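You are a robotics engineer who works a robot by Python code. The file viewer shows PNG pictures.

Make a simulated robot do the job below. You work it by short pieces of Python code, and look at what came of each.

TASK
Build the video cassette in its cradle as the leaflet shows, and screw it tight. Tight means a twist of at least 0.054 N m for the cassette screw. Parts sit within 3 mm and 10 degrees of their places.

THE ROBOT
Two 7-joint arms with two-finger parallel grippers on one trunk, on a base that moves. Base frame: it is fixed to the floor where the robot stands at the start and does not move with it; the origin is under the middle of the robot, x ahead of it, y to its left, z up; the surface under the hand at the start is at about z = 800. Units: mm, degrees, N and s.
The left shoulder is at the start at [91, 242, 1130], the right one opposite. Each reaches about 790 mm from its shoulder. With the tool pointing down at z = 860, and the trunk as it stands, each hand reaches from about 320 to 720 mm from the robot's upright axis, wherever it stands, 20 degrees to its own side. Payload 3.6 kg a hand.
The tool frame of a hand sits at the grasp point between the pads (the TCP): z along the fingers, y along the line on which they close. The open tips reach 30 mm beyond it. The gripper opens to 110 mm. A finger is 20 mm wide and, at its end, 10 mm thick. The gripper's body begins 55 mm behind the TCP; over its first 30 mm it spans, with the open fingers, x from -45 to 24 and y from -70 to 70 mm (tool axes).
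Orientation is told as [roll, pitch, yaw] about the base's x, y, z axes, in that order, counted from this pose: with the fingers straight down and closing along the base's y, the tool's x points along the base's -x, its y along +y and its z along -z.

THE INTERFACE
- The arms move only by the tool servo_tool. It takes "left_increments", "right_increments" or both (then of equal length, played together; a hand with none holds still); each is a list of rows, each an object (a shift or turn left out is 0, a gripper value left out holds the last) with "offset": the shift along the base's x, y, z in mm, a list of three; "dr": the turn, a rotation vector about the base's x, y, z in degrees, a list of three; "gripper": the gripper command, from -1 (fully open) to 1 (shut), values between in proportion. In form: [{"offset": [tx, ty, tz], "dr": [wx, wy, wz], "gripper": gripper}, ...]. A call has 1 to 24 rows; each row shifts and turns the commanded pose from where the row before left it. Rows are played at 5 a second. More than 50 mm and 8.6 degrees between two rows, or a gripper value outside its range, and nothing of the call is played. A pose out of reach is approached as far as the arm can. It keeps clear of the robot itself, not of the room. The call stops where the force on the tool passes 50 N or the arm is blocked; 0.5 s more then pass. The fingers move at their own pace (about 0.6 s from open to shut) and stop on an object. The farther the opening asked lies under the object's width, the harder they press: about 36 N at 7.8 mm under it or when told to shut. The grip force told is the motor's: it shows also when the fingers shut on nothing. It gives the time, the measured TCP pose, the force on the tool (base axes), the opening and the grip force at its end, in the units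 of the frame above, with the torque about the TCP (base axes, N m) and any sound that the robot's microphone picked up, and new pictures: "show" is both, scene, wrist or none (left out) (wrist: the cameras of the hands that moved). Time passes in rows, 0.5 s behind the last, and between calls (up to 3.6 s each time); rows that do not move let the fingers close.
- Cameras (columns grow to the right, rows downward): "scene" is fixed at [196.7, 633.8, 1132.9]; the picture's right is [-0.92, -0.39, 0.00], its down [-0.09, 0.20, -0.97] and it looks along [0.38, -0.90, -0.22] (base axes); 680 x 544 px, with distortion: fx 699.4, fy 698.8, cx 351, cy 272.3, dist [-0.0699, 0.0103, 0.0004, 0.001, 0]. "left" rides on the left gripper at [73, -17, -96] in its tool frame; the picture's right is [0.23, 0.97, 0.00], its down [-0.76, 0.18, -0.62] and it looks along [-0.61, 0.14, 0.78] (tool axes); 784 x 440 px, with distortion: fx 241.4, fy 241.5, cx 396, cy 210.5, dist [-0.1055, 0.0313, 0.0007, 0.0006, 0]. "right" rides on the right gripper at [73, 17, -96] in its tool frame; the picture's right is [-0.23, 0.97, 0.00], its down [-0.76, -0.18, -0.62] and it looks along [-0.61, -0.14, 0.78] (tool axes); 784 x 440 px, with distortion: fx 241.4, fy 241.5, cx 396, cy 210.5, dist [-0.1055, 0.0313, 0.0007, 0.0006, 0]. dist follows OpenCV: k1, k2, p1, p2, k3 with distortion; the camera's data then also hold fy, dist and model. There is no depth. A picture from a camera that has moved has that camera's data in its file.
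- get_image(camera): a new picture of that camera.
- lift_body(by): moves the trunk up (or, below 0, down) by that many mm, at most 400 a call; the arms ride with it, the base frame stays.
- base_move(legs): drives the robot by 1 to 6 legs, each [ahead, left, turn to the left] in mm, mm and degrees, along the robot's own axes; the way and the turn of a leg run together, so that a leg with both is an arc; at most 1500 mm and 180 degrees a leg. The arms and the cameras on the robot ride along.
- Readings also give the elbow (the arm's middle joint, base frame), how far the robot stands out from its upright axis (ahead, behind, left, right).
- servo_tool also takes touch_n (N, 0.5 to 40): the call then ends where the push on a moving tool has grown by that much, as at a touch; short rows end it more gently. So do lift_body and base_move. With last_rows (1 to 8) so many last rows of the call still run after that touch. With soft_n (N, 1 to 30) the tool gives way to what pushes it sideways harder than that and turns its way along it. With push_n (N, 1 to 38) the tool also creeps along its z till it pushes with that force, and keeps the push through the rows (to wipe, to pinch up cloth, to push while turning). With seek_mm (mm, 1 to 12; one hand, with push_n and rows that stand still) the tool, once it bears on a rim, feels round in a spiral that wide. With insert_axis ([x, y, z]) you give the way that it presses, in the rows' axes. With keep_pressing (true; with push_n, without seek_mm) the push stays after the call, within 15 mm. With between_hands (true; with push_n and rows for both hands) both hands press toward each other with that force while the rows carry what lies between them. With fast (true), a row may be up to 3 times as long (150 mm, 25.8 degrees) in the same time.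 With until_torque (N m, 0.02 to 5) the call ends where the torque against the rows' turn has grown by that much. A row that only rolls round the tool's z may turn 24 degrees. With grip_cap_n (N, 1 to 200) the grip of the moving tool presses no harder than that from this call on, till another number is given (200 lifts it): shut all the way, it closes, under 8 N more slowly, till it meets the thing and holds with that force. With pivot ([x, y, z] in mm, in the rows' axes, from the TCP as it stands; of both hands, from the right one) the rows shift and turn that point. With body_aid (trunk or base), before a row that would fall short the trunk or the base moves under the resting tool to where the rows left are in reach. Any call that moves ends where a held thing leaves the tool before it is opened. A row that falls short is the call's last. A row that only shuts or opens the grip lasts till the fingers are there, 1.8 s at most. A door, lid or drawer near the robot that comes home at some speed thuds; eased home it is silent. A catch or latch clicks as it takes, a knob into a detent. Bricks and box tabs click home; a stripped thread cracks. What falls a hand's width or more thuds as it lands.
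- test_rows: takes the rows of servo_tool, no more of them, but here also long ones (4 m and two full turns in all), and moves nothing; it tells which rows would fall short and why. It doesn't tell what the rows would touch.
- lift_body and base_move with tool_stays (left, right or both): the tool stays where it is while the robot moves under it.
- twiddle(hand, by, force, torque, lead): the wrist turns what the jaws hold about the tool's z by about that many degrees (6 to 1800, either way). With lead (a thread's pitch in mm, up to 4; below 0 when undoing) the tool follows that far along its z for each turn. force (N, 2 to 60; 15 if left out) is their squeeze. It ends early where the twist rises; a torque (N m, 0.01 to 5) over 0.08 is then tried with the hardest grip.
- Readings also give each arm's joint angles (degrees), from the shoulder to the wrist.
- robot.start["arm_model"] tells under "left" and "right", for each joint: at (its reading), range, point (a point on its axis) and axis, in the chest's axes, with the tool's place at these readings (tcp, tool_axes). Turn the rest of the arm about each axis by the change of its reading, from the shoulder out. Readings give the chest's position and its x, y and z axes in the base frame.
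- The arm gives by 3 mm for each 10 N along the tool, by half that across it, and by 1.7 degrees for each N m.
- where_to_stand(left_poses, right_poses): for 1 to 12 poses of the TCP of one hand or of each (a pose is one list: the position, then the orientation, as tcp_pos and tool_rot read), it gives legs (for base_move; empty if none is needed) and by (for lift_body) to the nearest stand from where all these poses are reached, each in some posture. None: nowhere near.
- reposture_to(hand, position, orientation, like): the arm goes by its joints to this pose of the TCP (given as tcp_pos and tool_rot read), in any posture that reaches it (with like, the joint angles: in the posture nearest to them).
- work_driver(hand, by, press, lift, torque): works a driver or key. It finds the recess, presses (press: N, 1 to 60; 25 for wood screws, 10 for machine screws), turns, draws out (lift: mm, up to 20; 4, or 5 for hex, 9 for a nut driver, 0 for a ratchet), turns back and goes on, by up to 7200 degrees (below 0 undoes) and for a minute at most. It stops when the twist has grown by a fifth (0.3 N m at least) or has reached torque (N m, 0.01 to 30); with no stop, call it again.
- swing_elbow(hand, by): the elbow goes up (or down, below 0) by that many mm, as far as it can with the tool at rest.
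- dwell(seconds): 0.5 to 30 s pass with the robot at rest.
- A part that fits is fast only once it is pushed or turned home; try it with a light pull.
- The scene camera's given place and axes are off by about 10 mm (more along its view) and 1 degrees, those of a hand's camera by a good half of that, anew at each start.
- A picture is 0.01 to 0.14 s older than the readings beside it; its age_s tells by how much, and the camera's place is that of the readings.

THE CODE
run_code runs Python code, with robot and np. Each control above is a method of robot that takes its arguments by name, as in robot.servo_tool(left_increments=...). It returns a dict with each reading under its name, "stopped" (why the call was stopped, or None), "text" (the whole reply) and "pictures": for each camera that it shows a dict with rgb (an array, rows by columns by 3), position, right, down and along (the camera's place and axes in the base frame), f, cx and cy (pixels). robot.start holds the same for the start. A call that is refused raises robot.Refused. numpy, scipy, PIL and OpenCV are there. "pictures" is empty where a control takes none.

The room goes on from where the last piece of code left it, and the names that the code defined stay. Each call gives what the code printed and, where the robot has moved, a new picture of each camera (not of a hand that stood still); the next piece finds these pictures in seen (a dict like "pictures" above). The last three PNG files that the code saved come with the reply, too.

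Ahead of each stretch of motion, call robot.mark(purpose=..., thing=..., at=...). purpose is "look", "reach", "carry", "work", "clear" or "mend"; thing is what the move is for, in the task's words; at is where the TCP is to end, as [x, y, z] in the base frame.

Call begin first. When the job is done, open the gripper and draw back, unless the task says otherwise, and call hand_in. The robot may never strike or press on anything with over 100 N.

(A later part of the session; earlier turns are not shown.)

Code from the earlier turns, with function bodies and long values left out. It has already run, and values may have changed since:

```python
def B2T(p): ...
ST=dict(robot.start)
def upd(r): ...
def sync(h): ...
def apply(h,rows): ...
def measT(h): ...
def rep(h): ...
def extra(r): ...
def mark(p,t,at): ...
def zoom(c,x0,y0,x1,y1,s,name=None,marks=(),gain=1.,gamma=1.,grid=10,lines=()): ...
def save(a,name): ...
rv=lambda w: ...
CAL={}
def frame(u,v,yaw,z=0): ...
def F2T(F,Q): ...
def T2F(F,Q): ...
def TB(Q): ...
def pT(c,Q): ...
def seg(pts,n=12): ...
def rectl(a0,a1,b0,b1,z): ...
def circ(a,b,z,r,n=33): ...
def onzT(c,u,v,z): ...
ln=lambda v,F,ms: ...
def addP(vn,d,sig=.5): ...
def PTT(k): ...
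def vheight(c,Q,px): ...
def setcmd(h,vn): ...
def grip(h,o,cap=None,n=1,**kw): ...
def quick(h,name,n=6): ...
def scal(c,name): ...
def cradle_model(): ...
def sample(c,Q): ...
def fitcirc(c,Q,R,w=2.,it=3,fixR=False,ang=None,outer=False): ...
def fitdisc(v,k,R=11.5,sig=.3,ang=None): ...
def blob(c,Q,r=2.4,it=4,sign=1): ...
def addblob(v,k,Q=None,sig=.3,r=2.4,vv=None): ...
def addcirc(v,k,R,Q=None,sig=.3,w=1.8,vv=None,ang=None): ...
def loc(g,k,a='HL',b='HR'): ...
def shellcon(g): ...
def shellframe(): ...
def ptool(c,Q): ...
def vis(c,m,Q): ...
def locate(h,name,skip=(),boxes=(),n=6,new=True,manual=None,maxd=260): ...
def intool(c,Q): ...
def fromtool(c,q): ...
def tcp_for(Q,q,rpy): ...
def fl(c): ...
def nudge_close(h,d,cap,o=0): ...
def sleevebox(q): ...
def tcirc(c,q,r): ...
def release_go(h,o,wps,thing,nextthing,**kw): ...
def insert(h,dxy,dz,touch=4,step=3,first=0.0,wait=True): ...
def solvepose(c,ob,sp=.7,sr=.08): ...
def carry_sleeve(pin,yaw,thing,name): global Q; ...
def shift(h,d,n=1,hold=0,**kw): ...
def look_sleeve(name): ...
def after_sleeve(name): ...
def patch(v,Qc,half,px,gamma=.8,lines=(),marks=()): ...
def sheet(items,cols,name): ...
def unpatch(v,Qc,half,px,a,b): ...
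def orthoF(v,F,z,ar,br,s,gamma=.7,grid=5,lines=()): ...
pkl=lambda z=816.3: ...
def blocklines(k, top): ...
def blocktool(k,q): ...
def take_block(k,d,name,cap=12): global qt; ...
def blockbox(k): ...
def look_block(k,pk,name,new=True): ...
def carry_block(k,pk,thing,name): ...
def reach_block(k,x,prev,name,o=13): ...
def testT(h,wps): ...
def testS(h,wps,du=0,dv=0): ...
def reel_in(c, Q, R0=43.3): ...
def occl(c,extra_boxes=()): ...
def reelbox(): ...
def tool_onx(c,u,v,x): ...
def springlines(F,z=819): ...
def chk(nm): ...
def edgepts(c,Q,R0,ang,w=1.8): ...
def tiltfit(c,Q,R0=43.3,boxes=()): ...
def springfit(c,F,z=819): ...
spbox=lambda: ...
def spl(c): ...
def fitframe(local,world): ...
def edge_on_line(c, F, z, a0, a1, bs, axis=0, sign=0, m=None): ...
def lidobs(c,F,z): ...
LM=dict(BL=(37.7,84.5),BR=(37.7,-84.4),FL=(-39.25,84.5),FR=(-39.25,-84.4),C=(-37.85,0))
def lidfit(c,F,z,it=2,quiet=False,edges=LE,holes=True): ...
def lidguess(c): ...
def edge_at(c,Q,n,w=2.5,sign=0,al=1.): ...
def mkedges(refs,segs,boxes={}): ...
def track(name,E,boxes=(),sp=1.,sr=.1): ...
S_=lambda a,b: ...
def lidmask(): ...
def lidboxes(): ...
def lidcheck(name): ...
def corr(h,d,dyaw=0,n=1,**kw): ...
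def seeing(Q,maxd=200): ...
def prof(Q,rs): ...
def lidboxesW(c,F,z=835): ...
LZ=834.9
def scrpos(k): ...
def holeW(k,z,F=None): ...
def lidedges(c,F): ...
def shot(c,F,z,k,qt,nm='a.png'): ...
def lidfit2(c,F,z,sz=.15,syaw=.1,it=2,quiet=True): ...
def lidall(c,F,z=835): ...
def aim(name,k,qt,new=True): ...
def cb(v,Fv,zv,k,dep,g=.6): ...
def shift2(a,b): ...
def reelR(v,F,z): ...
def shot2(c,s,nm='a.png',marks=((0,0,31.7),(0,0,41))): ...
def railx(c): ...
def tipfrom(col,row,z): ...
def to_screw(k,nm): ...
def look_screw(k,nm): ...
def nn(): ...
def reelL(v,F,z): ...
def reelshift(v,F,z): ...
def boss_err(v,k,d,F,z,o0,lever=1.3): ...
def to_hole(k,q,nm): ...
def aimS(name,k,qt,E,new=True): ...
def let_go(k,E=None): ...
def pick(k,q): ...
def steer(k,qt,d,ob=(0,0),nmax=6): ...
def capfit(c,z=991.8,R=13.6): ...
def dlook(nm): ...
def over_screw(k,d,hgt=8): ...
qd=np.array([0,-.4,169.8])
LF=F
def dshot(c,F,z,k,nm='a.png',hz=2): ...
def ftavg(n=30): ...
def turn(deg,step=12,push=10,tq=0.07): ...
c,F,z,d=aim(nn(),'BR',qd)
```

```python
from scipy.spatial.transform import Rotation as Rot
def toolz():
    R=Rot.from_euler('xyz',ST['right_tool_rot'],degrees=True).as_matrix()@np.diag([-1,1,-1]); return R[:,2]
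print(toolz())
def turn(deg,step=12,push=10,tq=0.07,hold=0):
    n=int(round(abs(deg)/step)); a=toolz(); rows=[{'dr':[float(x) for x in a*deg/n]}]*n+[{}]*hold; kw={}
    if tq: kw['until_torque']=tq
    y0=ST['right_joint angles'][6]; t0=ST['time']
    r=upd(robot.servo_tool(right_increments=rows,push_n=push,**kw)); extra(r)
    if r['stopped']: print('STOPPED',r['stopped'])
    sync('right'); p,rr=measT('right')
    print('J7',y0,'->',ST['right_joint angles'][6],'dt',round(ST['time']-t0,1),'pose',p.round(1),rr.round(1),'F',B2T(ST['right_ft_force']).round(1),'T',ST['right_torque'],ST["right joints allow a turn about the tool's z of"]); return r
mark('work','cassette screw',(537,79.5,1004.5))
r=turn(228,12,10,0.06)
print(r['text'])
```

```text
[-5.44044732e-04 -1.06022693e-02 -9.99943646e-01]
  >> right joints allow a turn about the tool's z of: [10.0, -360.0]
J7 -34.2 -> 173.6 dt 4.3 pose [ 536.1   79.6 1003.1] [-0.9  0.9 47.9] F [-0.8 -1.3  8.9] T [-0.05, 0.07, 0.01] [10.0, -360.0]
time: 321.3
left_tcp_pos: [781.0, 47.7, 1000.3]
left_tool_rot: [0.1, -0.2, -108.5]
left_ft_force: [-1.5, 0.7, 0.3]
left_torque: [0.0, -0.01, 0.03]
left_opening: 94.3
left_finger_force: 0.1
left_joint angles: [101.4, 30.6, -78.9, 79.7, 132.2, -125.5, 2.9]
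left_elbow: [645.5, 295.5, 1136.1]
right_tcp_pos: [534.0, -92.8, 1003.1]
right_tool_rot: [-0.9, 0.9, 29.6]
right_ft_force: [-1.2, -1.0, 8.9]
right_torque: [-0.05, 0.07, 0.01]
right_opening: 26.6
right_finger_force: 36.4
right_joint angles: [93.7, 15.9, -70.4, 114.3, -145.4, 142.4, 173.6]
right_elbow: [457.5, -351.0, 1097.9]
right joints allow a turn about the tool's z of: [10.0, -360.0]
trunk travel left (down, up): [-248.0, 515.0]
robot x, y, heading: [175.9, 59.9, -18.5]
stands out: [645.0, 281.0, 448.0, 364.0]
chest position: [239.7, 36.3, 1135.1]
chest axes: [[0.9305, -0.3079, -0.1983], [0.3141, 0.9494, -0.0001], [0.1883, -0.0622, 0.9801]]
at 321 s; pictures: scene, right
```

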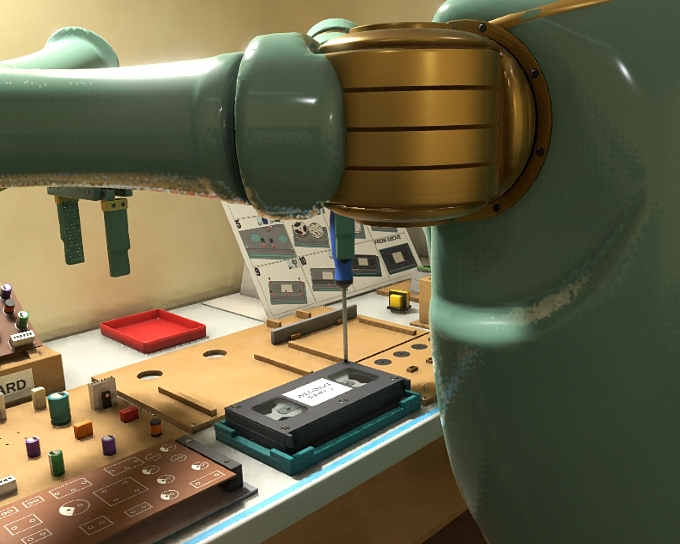

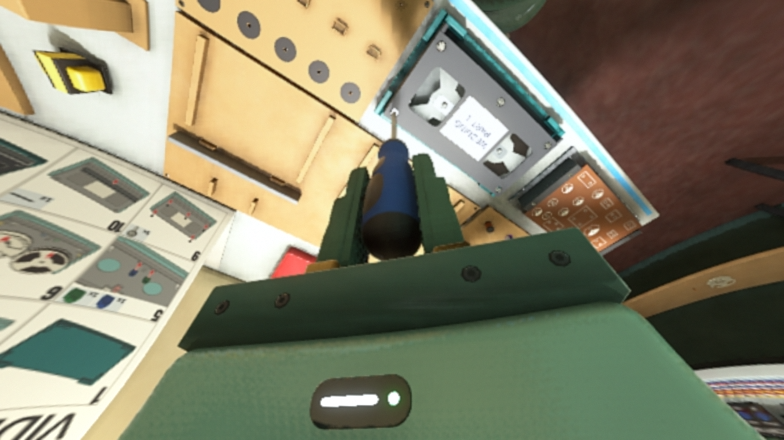

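```python
print(toolz())
c,F,z,d=aim(nn(),'BR',qd); dshot(c,F,z,'BR',hz=0)
```

```text
[-0.00589725 -0.02141498 -0.99975328]
R157 pose [ 536.01   78.86 1002.88] [-0.81  0.95 47.91] vs reading [-0.4  -0.02 -0.12] [0.   0.03 0.  ] n 3 res 0.04
lid [502.02 163.09  -1.08 834.95] n 45 res 0.22
    BR tip to hole [1.93 3.1 ] tip over lid top -1.82
at 321 s; pictures: a.png
```

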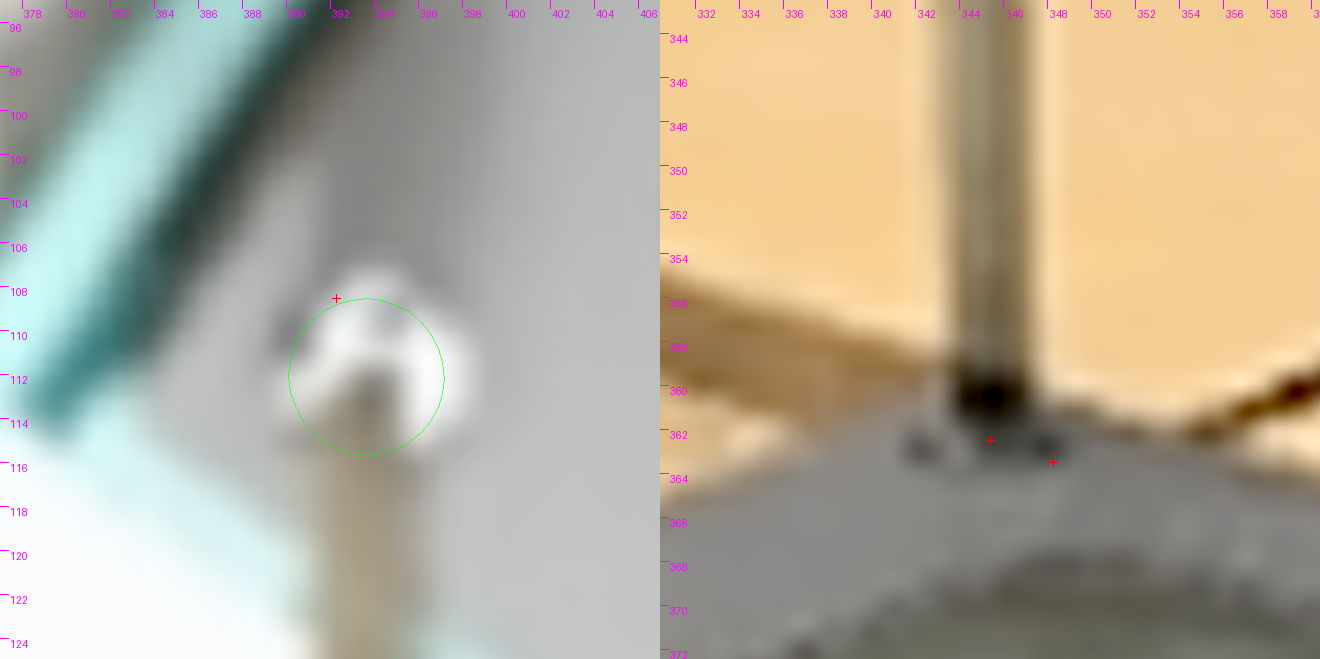

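```python
H=holeW('BR',z-1.8,F); print('hole',H.round(2),'tip in tool now',intool(c,H).round(2))
def straighten(dxy,push=6,n=2):
    a=toolz(); w=np.degrees(np.cross(a,[0,0,-1.]))
    rows=[{'offset':[float(x) for x in TB(np.array([dxy[0],dxy[1],0.])/n)],'dr':[float(x) for x in w/n]}]*n
    r=upd(robot.servo_tool(right_increments=rows,push_n=push)); sync('right'); rep('right'); print(ST['right_torque']); return r
p,_=measT('right'); print(p)
mark('work','cassette screw',(537.7,78.5,1003))
r=straighten((1.4,-0.7))
c,F,z,d=aim(nn(),'BR',qd); dshot(c,F,z,'BR',hz=0)
```

```text
hole [538.12  77.99 833.15] tip in tool now [ -3.59   0.24 169.71]
[ 536.13170497   79.56528716 1003.1       ]
right meas [ 535.8   77.9 1002.9] [ 0.2  0.  47.5] cmd [ 535.8   77.9 1002.9] [ 0.2  0.  47.5] F [-1.3 -0.9  6.3] open 26.0 grip 36.4 q [92.5, 16.5, -69.1, 114.9, -145.9, 142.3, 173.5]
[-0.12, 0.17, 0.01]
R158 pose [ 536.51   76.9  1002.83] [ 0.14  0.05 47.54] vs reading [ 0.41 -0.44 -0.14] [-0.06 -0.02  0.01] n 3 res 0.27
lid [501.96 163.4   -0.99 834.95] n 46 res 0.19
    BR tip to hole [1.8  1.55] tip over lid top -1.92
at 322 s; pictures: scene, a.png
```

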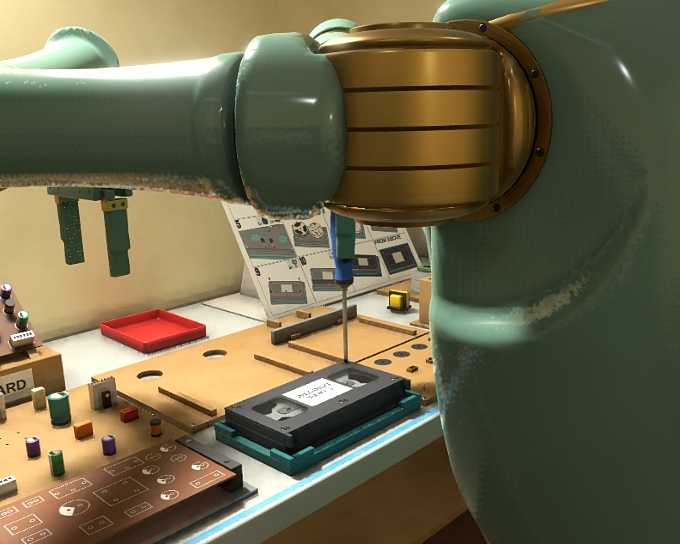

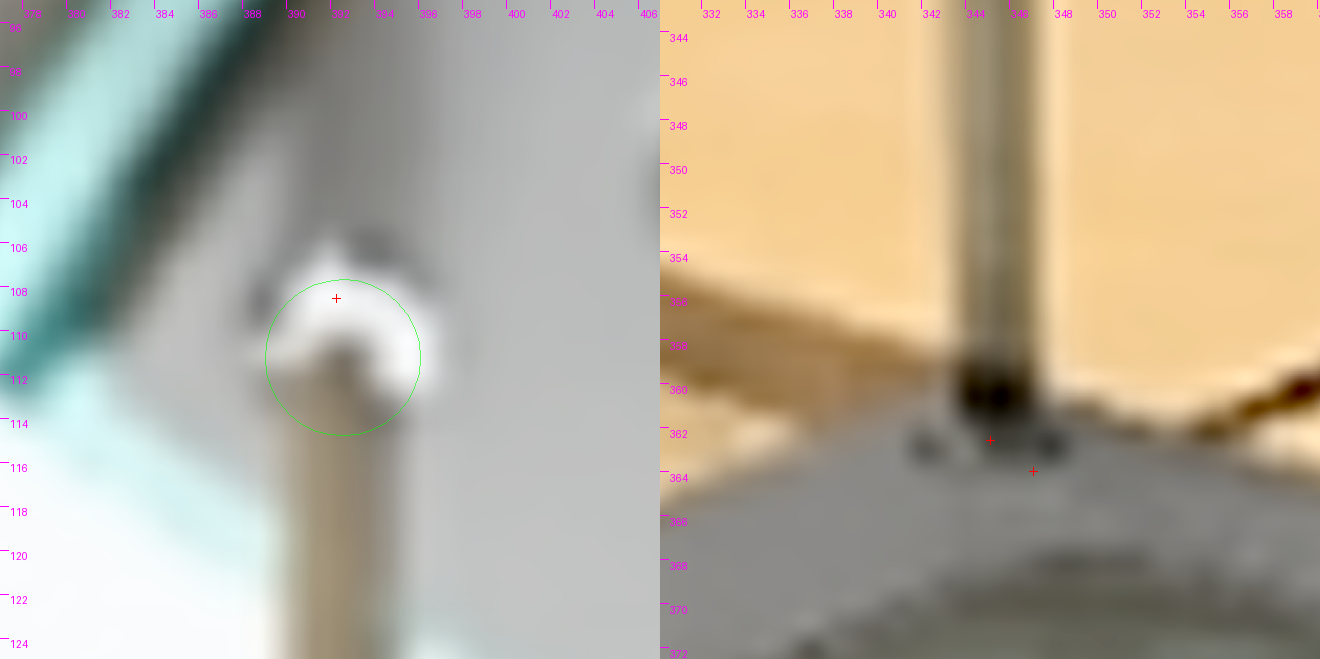

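```python
am=robot.start['arm_model']['right']
print(type(am)); 
if isinstance(am,dict):
    for k,v in am.items(): print(k,v)
else:
    for v in am: print(v)
print(robot.test_rows(right_increments=[{'offset':[0,0,6]},{'dr':[0,0,135]},{'dr':[0,0,135]}])['text'])
```

```text
<class 'dict'>
at [118.92, 59.29, -72.36, 132.76, -111.28, 135.91, -151.63]
range [[-66.0, 170.0], [-23.0, 147.0], [-147.0, 147.0], [2.0, 144.0], [-164.0, 164.0], [-164.0, 164.0], [-172.0, 172.0]]
point [[19.3, -173.6, 0.2], [19.3, -241.6, 0.2], [61.2, -322.1, 23.3], [175.4, -495.6, 96.7], [206.9, -417.7, 144.3], [229.4, -233.4, 206.6], [240.5, -233.4, 152.7]]
axis [[0.0, -1.0, 0.0001], [0.4841, -0.0001, -0.875], [0.4469, -0.8597, 0.2473], [-0.6893, -0.1547, 0.7078], [0.1152, 0.9411, 0.3179], [-0.3029, 0.7619, -0.5725], [0.2003, -0.0001, -0.9797]]
slides [False, False, False, False, False, False, False]
tcp [267.5, -233.4, 20.5]
tool_axes [[-0.9797, 0.0001, -0.2003], [0.0001, 1.0, -0.0001], [0.2003, -0.0001, -0.9797]]
every row is in reach
at 322 s; pictures: scene
```

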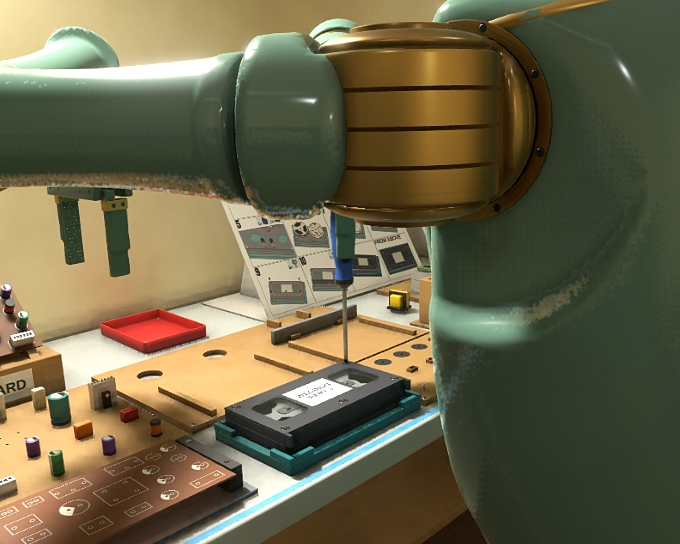

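```python
def back(deg=270,lift=6):
    a=toolz(); n=int(np.ceil(deg/23.))
    rows=[{'offset':[0,0,lift/2]}]*2+[{'dr':[float(x) for x in -a*deg/n]}]*n
    r=upd(robot.servo_tool(right_increments=rows)); extra(r); apply('right',rows)
    if r['stopped']: print('STOPPED',r['stopped'])
    rep('right'); print(ST['right_torque']); return r
mark('work','cassette screw',(536,78,1009))
r=back(270,6)
c,F,z,d=aim(nn(),'BR',qd); dshot(c,F,z,'BR',hz=0)
```

```text
>> right joints allow a turn about the tool's z of: [280.0, -90.0]
right meas [ 538.9   78.7 1006.1] [ -0.3   0.2 -42.3] cmd [ 536.5   76.9 1008.8] [ -0.1   0.2 -42.5] F [ 0.6  0.3 -0.5] open 25.9 grip 36.0 q [118.9, 19.5, -95.8, 114.1, -105.7, 100.7, -76.0]
[0.02, 0.07, 0.0]
R159 pose [ 539.4    78.14 1005.94] [ -0.17   0.13 -42.29] vs reading [ 0.51 -0.87  0.21] [-0.06 -0.02 -0.04] n 17 res 0.09
lid [501.97 162.65  -1.14 834.75] n 26 res 0.1
    BR tip to hole [-0.53 -0.2 ] tip over lid top 1.39
at 325 s; pictures: scene, right, a.png
```

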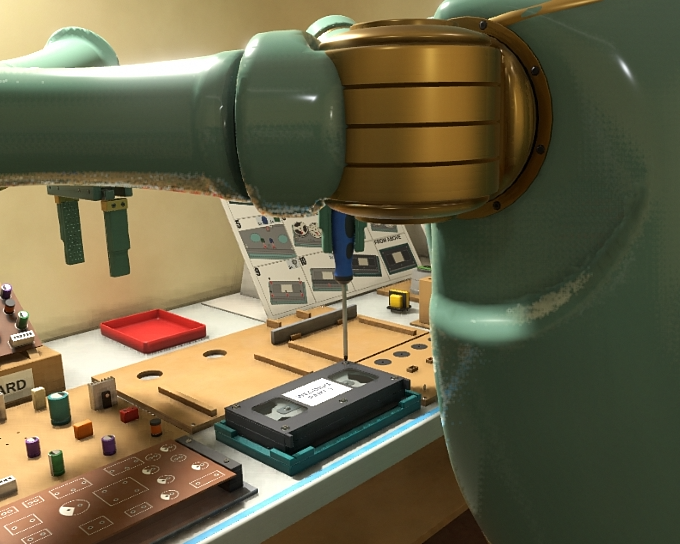

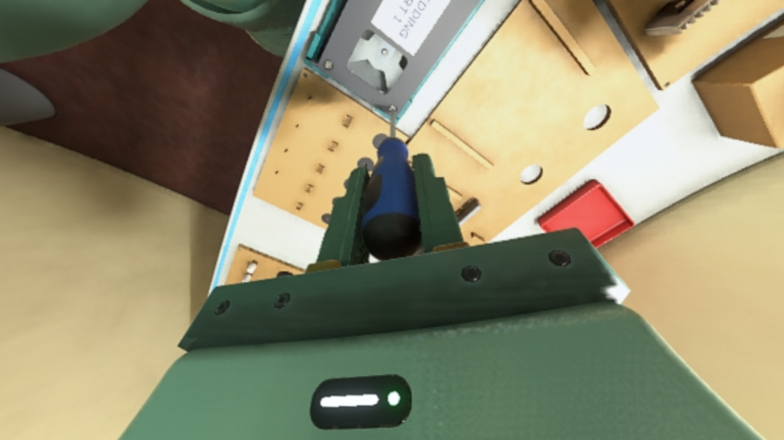

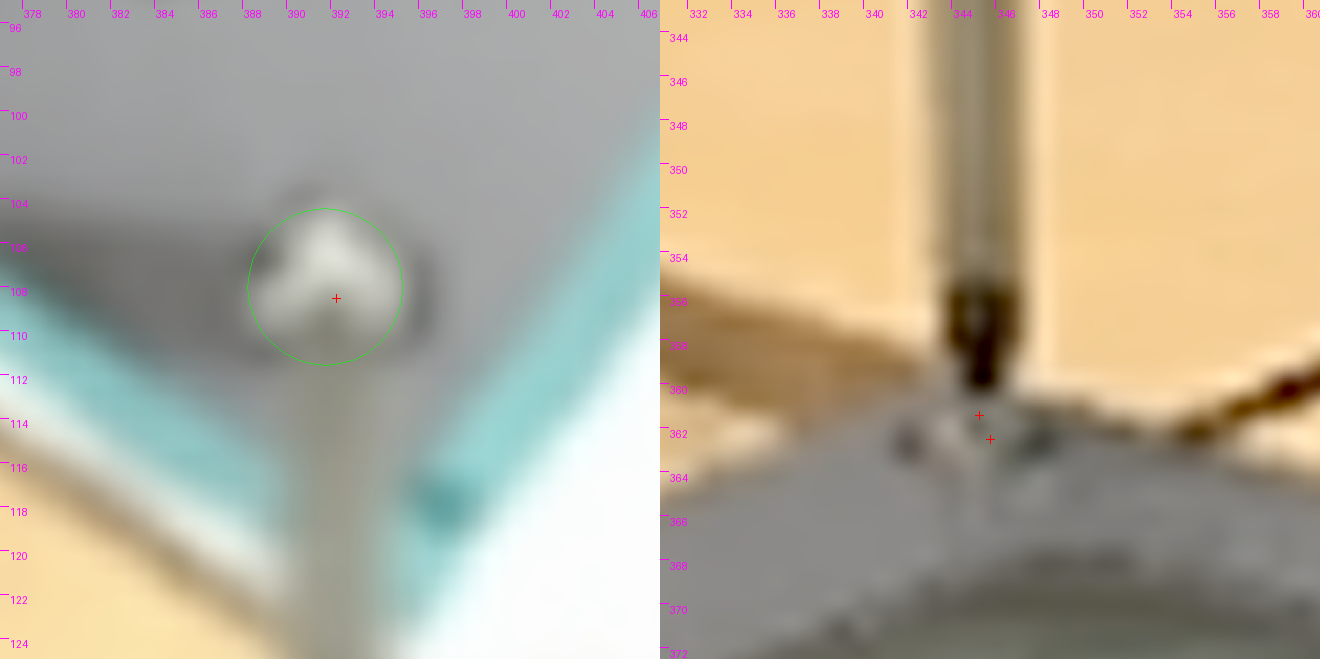

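```python
mark('work','cassette screw',(539,78.3,1003))
r=shift('right',(0,0,0),n=1,hold=5,push_n=8)
c,F,z,d=aim(nn(),'BR',qd); dshot(c,F,z,'BR',hz=0); print(ST['right_torque'])
```

```text
right meas [ 540.1   78.7 1004.2] [ -0.2   0.1 -42.4] cmd [ 539.4   78.1 1005.9] [ -0.2   0.1 -42.3] F [ 0.1 -0.7  7.1] open 25.9 grip 36.2 q [118.7, 19.5, -95.9, 113.9, -105.8, 100.6, -76.1]
R160 pose [ 539.82   77.82 1004.43] [ -0.26   0.13 -42.38] vs reading [-0.21 -0.43  0.01] [-0.03  0.02 -0.01] n 17 res 0.12
lid [502.04 162.41  -1.1  834.8 ] n 26 res 0.11
    BR tip to hole [-0.64  0.09] tip over lid top -0.16
[0.0, 0.06, -0.01]
at 327 s; pictures: scene, a.png
```

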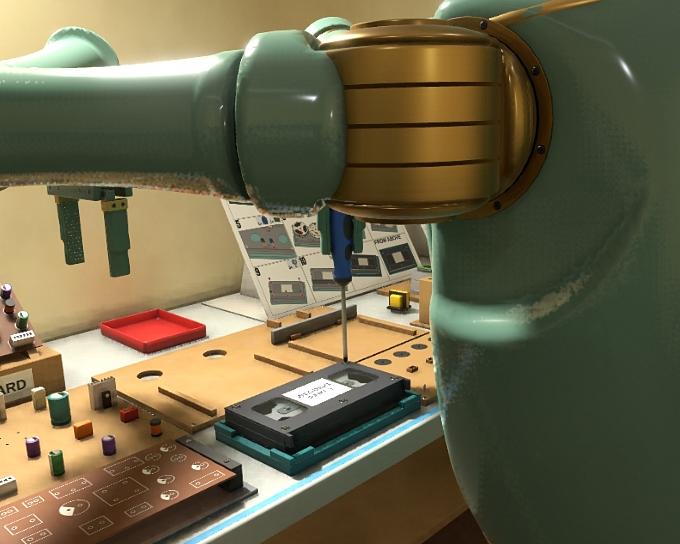

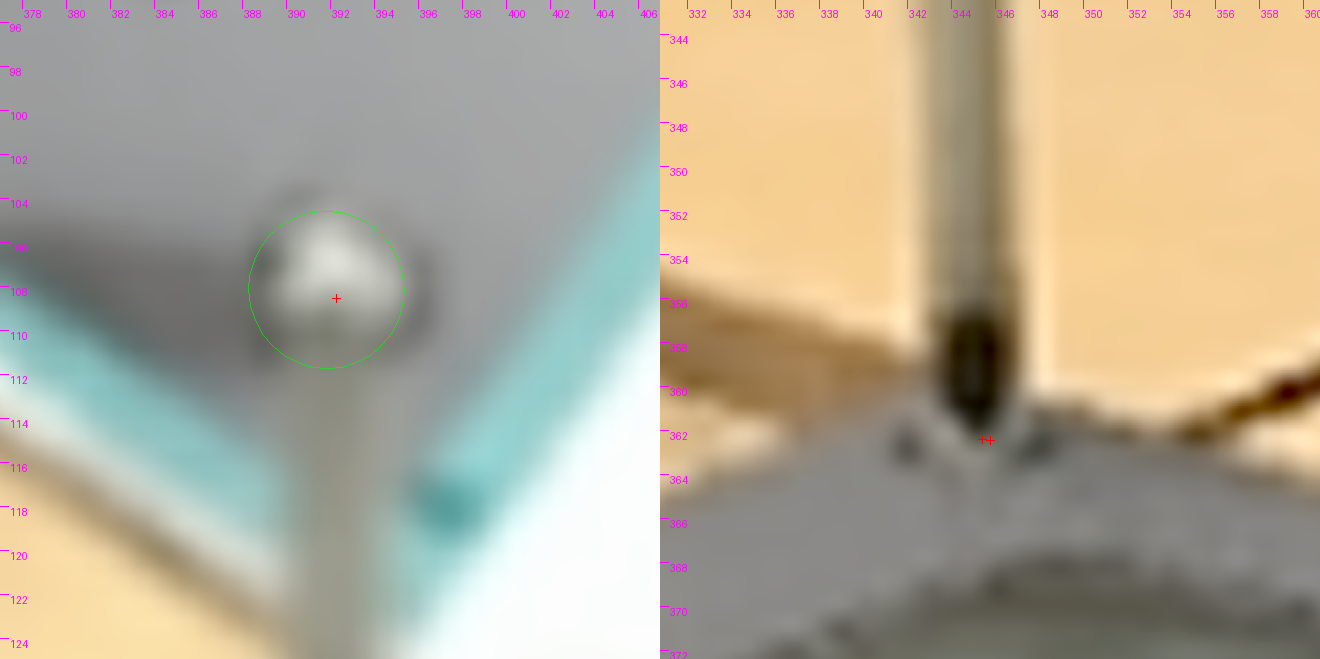

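```python
r=turn(144,6,10,0.06)
c,F,z,d=aim(nn(),'BR',qd); dshot(c,F,z,'BR',hz=0)
```

```text
>> right joints allow a turn about the tool's z of: [140.0, -240.0]
J7 -76.1 -> 62.7 dt 5.2 pose [ 538.9   78.8 1004. ] [  0.3  -0.3 174.1] F [ 0.1 -0.2  8.2] T [0.02, 0.07, -0.01] [140.0, -240.0]
R161 pose [ 538.94   78.33 1004.07] [  0.31  -0.32 174.05] vs reading [ 0.4  -0.01 -0.02] [-0.01 -0.02 -0.01] n 12 res 0.12
lid [502.18 163.    -0.89 834.75] n 36 res 0.13
    BR tip to hole [0.61 0.1 ] tip over lid top -0.48
at 332 s; pictures: scene, right, a.png
```

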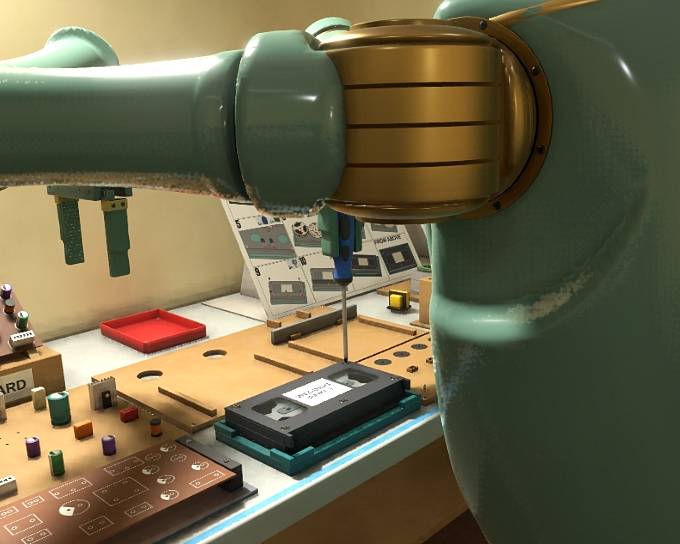

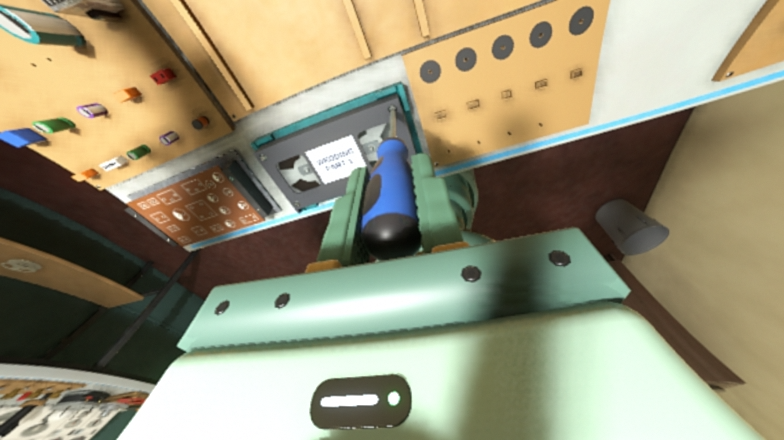

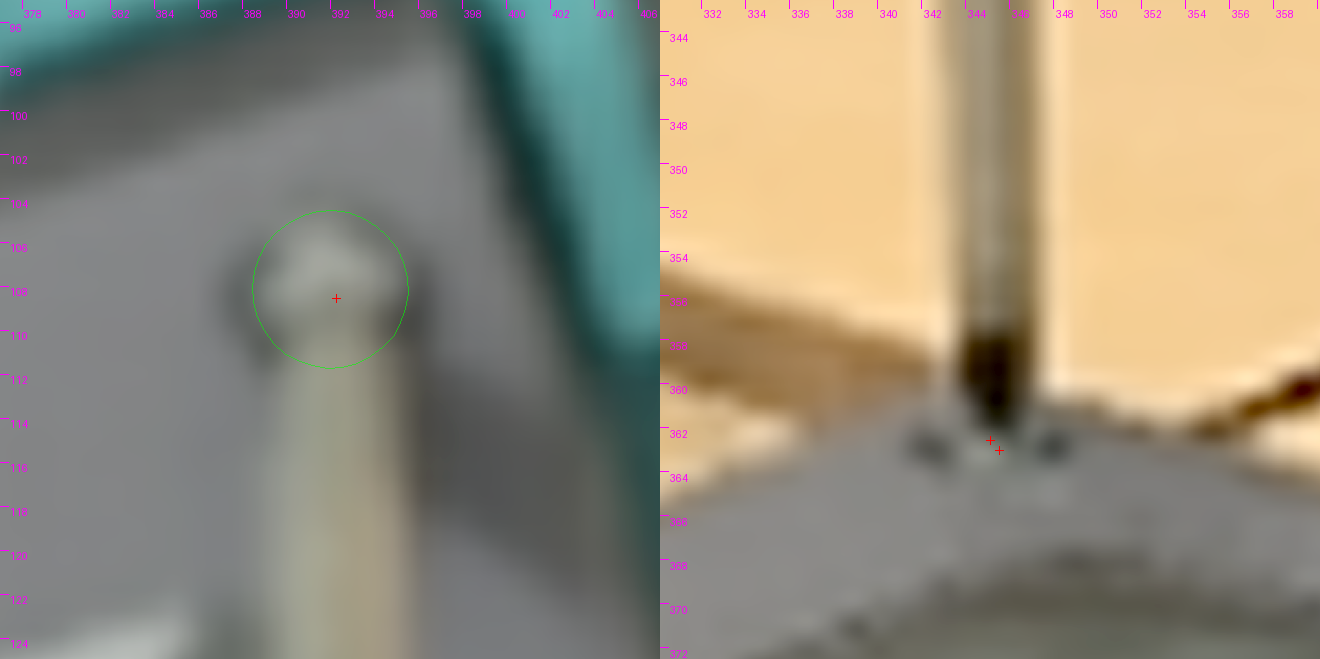

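```python
r=turn(96,6,12,0.06)
c,F,z,d=aim(nn(),'BR',qd); dshot(c,F,z,'BR',hz=0)
```

```text
>> right joints allow a turn about the tool's z of: [40.0, -330.0]
J7 62.7 -> 150.5 dt 3.9 pose [ 538.7   77.8 1004.5] [ 0.3  0.2 77.7] F [-0.9 -0.8 12.1] T [0.02, -0.07, -0.01] [40.0, -330.0]
R162 pose [ 538.68   77.58 1004.18] [ 0.31  0.18 77.77] vs reading [-0.57  0.26  0.05] [ 0.04  0.03 -0.01] n 6 res 0.13
lid [501.77 163.48  -1.08 834.84] n 24 res 0.21
    BR tip to hole [-0.19  1.22] tip over lid top -0.46
at 336 s; pictures: scene, right, a.png
```

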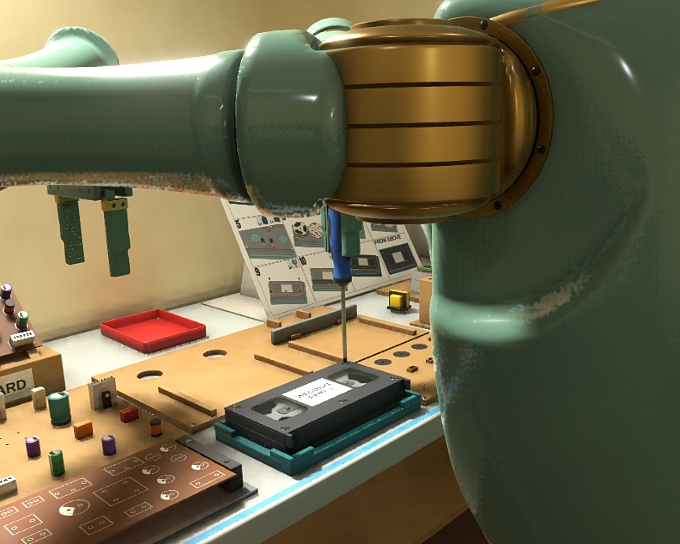

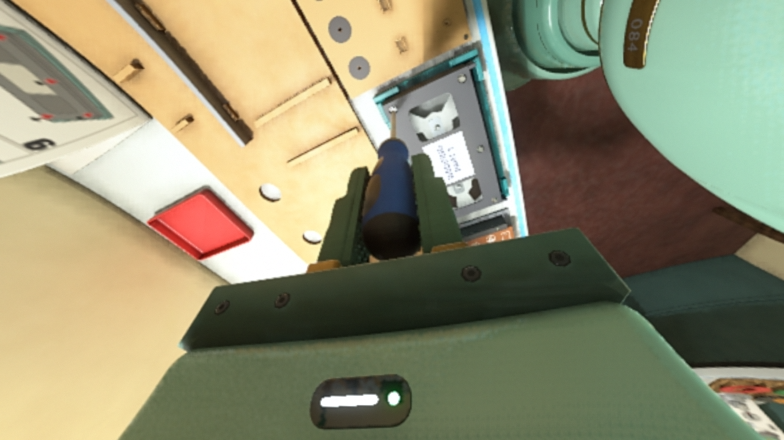

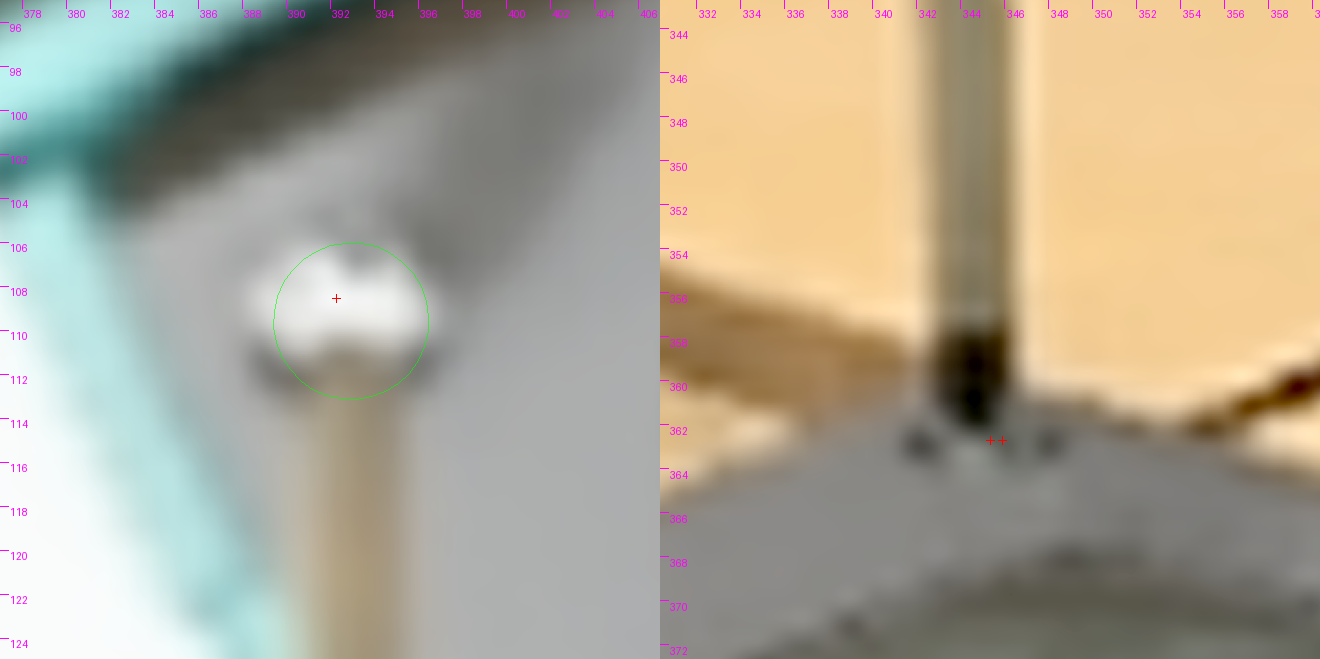

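```python
names=['R150','R155','R156','R157','R158','R159','R160','R161','R162']
ims=[zoom(CAL[n],378,98,408,158,9,None,gamma=.8,grid=5) for n in names if n in CAL]
print([i.shape for i in ims])
save(np.vstack([np.hstack(ims[:5]),np.hstack(ims[5:]+[ims[0]*0]*(10-len(ims)))]),'a.png')
```

```text
[(540, 270, 3), (540, 270, 3), (540, 270, 3), (540, 270, 3), (540, 270, 3), (540, 270, 3), (540, 270, 3), (540, 270, 3)]
at 336 s; pictures: a.png
```

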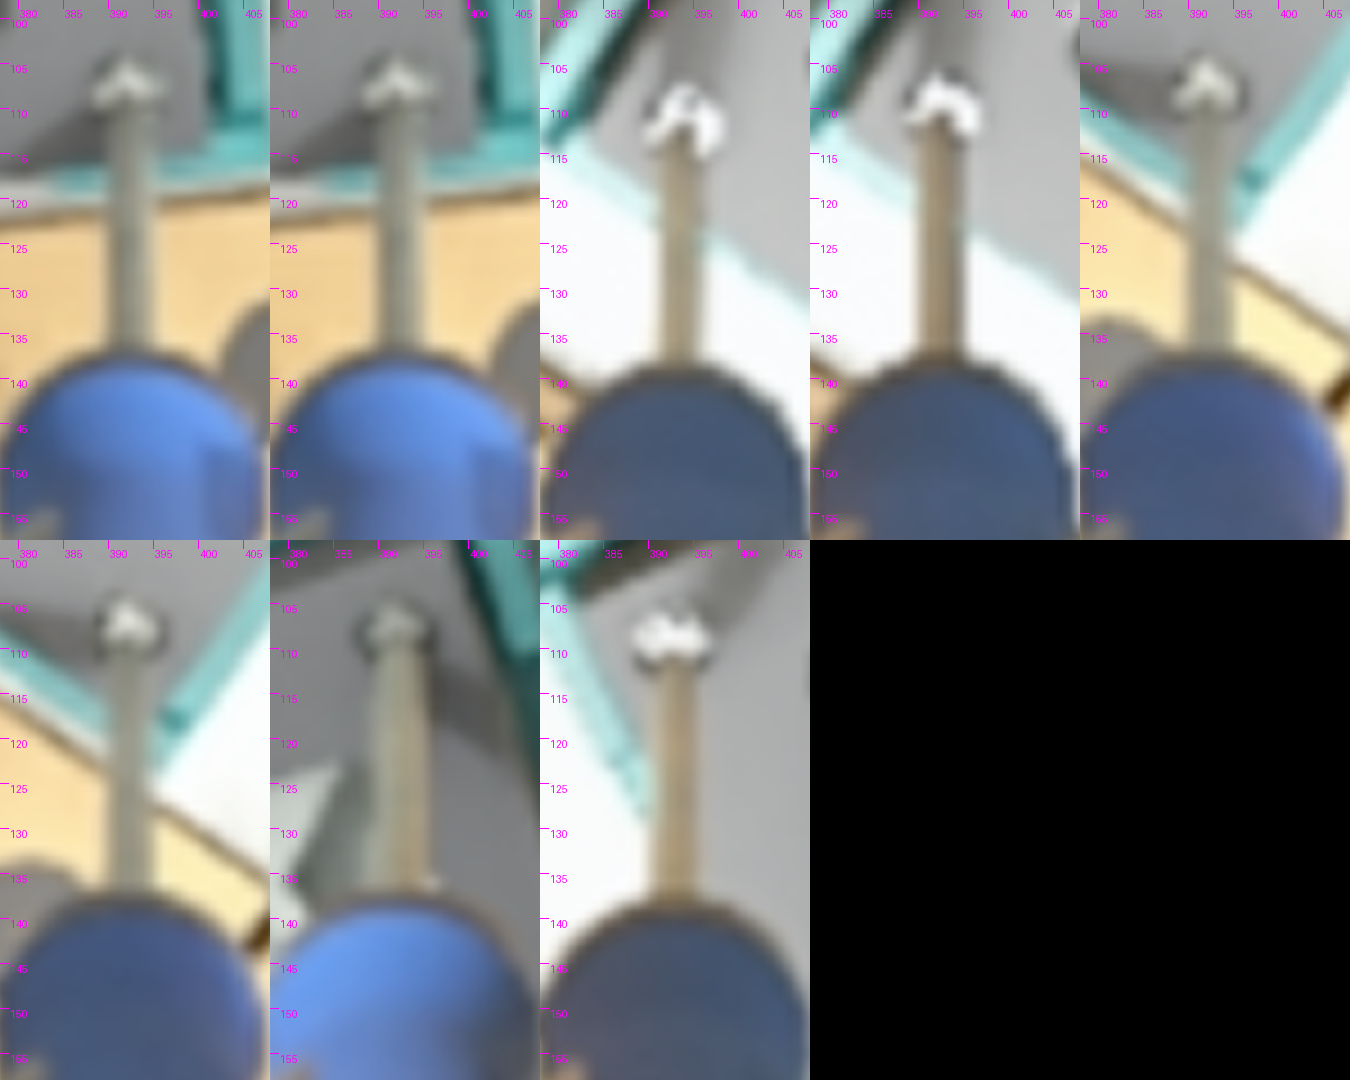

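```python
out=[]
for n,c in CAL.items():
    if not (n[0] in 'RL' and n[1:].isdigit()): continue
    if n[0]=='R' and int(n[1:])<108: continue
    for k in LM:
        try:
            H=holeW(k,LZ+2,LF); q=intool(c,H); dist=np.linalg.norm(q-np.array([73,17 if n[0]=='R' else -17,-96]))
            u,v=pT(c,H)[0]
            if dist<175 and 20<u<760 and 20<v<260: out.append((round(dist),n,k,u,v))
        except Exception as e: pass
print(len(out)); print([(d,n,k) for d,n,k,u,v in out])
print([n for n in CAL if n[0]=='L'][-10:])
```

```text
67
[(129, 'L6', 'BL'), (138, 'L6', 'C'), (118, 'L7', 'BL'), (128, 'L7', 'C'), (147, 'L13', 'BL'), (139, 'L13', 'FL'), (138, 'L14', 'BL'), (129, 'L14', 'FL'), (171, 'L14', 'C'), (130, 'L15', 'BL'), (120, 'L15', 'FL'), (165, 'L15', 'C'), (131, 'L16', 'BL'), (120, 'L16', 'FL'), (165, 'L16', 'C'), (130, 'L17', 'BL'), (120, 'L17', 'FL'), (165, 'L17', 'C'), (130, 'L18', 'BL'), (120, 'L18', 'FL'), (165, 'L18', 'C'), (130, 'L19', 'BL'), (120, 'L19', 'FL'), (165, 'L19', 'C'), (130, 'L20', 'BL'), (120, 'L20', 'FL'), (165, 'L20', 'C'), (167, 'R108', 'BL'), (157, 'R108', 'FL'), (164, 'R109', 'BL'), (153, 'R109', 'FL'), (161, 'R110', 'BL'), (150, 'R110', 'FL'), (160, 'R111', 'BL'), (150, 'R111', 'FL'), (158, 'R112', 'BL'), (148, 'R112', 'FL'), (155, 'R113', 'BL'), (144, 'R113', 'FL'), (155, 'R114', 'BL'), (144, 'R114', 'FL'), (156, 'R118', 'BL'), (153, 'R119', 'BL'), (149, 'R120', 'BL'), (147, 'R121', 'BL'), (174, 'R121', 'FL'), (144, 'R122', 'BL'), (171, 'R122', 'FL'), (146, 'R123', 'BL'), (172, 'R123', 'FL'), (159, 'R127', 'C'), (151, 'R128', 'C'), (150, 'R129', 'C'), (144, 'R130', 'C'), (146, 'R131', 'C'), (166, 'R134', 'BR'), (157, 'R134', 'FR'), (164, 'R135', 'BR'), (154, 'R135', 'FR'), (163, 'R136', 'BR'), (153, 'R136', 'FR'), (157, 'R137', 'BR'),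 (146, 'R137', 'FR'), (157, 'R138', 'BR'), (146, 'R138', 'FR'), (158, 'R139', 'BR'), (147, 'R139', 'FR')]
['L11', 'L12', 'L13', 'L14', 'L15', 'L16', 'L17', 'L18', 'L19', 'L20']
at 336 s; pictures: none, as the robot has not moved
```

```python
sel=[('R114','FL'),('R122','FL'),('R123','BL'),('R123','FL'),('R130','C'),('R131','C'),('R138','FR'),('R139','FR'),('R139','BR'),('R136','BR')]
ims=[]
for n,k in sel:
    c=CAL[n]; u,v=pT(c,holeW(k,LZ+2,LF))[0]; ims.append(zoom(c,u-12,v-12,u+12,v+12,12,None,gamma=1.0,grid=0)[:280,:280])
save(np.vstack([np.hstack(ims[:5]),np.hstack(ims[5:])]),'a.png')
```

```text
at 336 s; pictures: a.png
```

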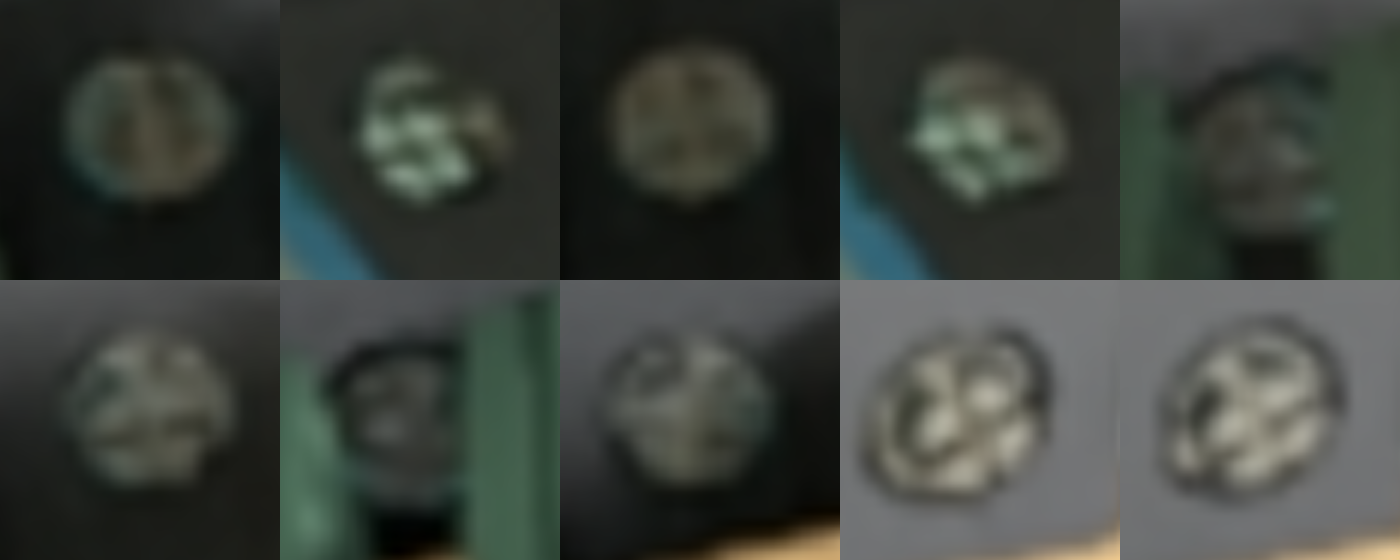

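```python
mark('work','cassette screw',(538.5,78,1007.5))
r=back(318,6.5)
c,F,z,d=aim(nn(),'BR',qd); dshot(c,F,z,'BR',hz=0)
```

```text
>> right joints allow a turn about the tool's z of: [360.0, -20.0]
right meas [ 540.2   79.  1006.8] [ 0.   0.6 35.7] cmd [ 538.7   77.6 1010.7] [ 0.1  0.3 35.8] F [-0.5  0.2 -0.6] open 25.2 grip 35.8 q [124.1, 18.6, -101.1, 113.8, -99.3, 94.4, -153.1]
[0.01, 0.03, 0.0]
R163 pose [ 539.4    78.32 1006.26] [ 0.    0.7  35.77] vs reading [-0.81 -0.14 -0.29] [-0.01  0.06  0.03] n 7 res 0.07
lid [502.67 163.15  -1.04 834.89] n 55 res 0.12
    BR tip to hole [0.9 1.3] tip over lid top 1.58
at 340 s; pictures: scene, right, a.png
```

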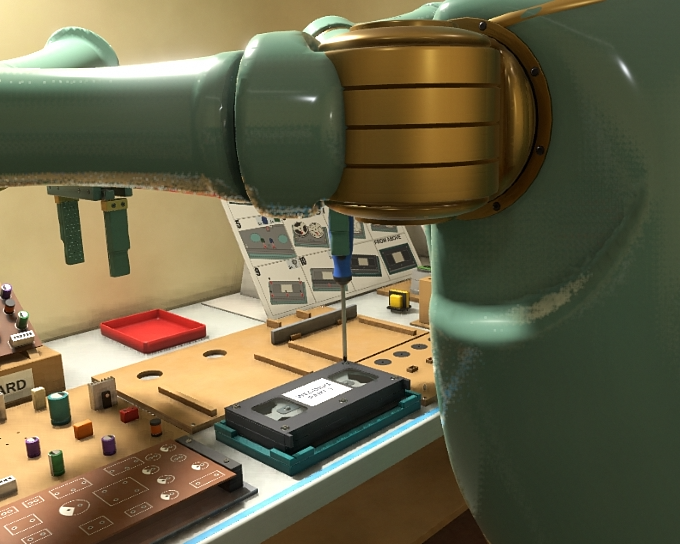

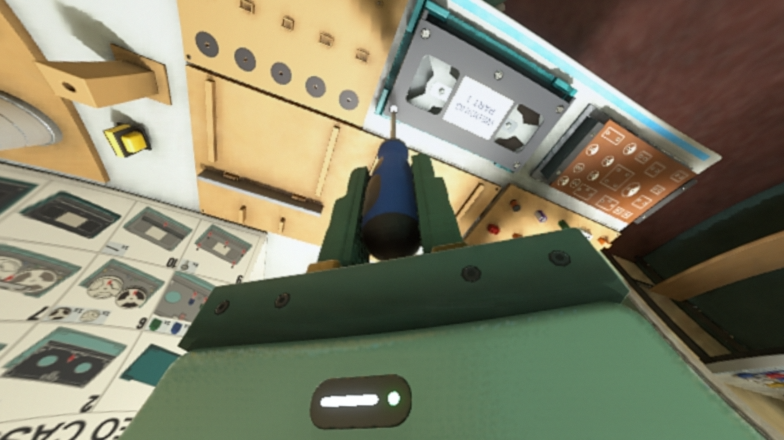

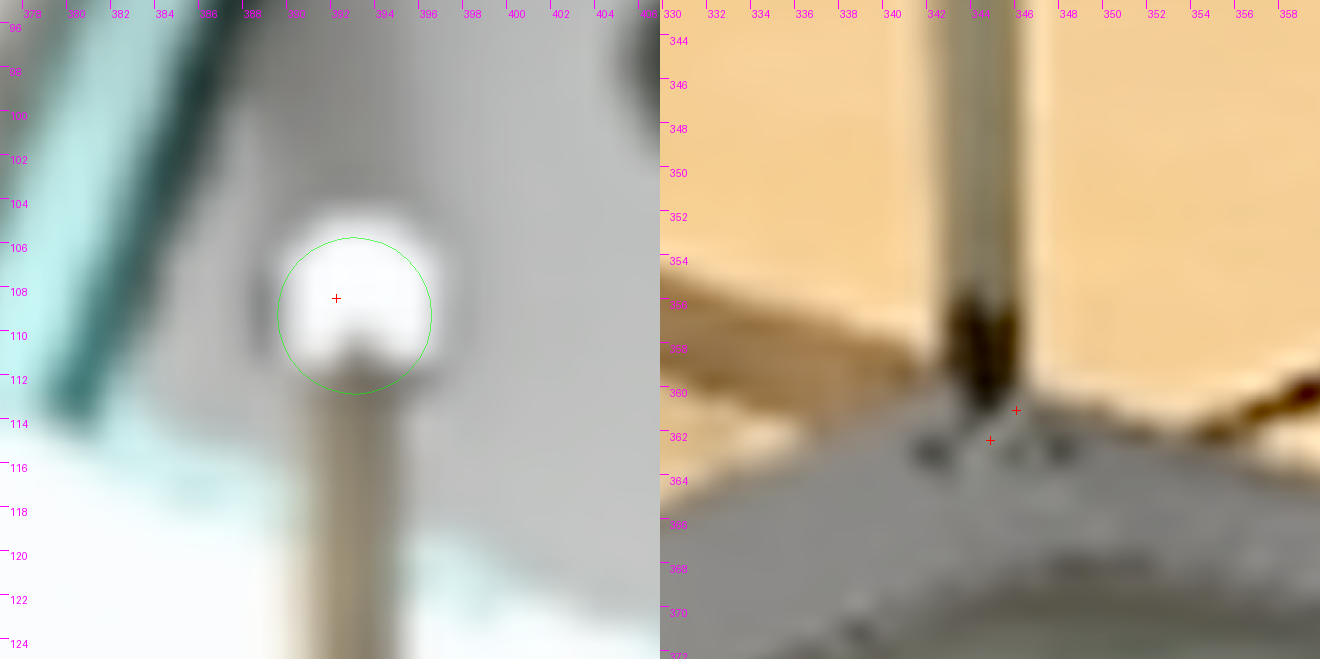

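```python
names=['R155','R158','R161','R163']
ims=[zoom(CAL[n],340,130,450,270,3,None,gamma=.55,grid=10) for n in names]
save(np.hstack(ims),'a.png')
print([n for n in CAL if n[0]=='S'])
ims=[]
for n in [n for n in CAL if n[0]=='S'][-4:]:
    s=CAL[n]; row=[]
    for k in ['BR','FR','C','BL','FL']:
        u,v=pT(s,holeW(k,LZ,LF))[0]; row.append(zoom(s,u-10,v-9,u+10,v+7,13,None,gamma=.7,grid=0)[:200,:255])
    ims.append(np.hstack(row))
save(np.vstack(ims),'b.png')
```

```text
['S0', 'S6', 'S7', 'S8', 'S9', 'S10', 'S11', 'S12', 'S13', 'S14', 'S15', 'S16', 'S17', 'S18', 'S19', 'S20', 'S21', 'S22', 'S23', 'S24', 'S25', 'S26', 'S27', 'SR108', 'SR118', 'S28', 'SR127', 'SR134', 'S30', 'S31']
at 340 s; pictures: a.png, b.png
```

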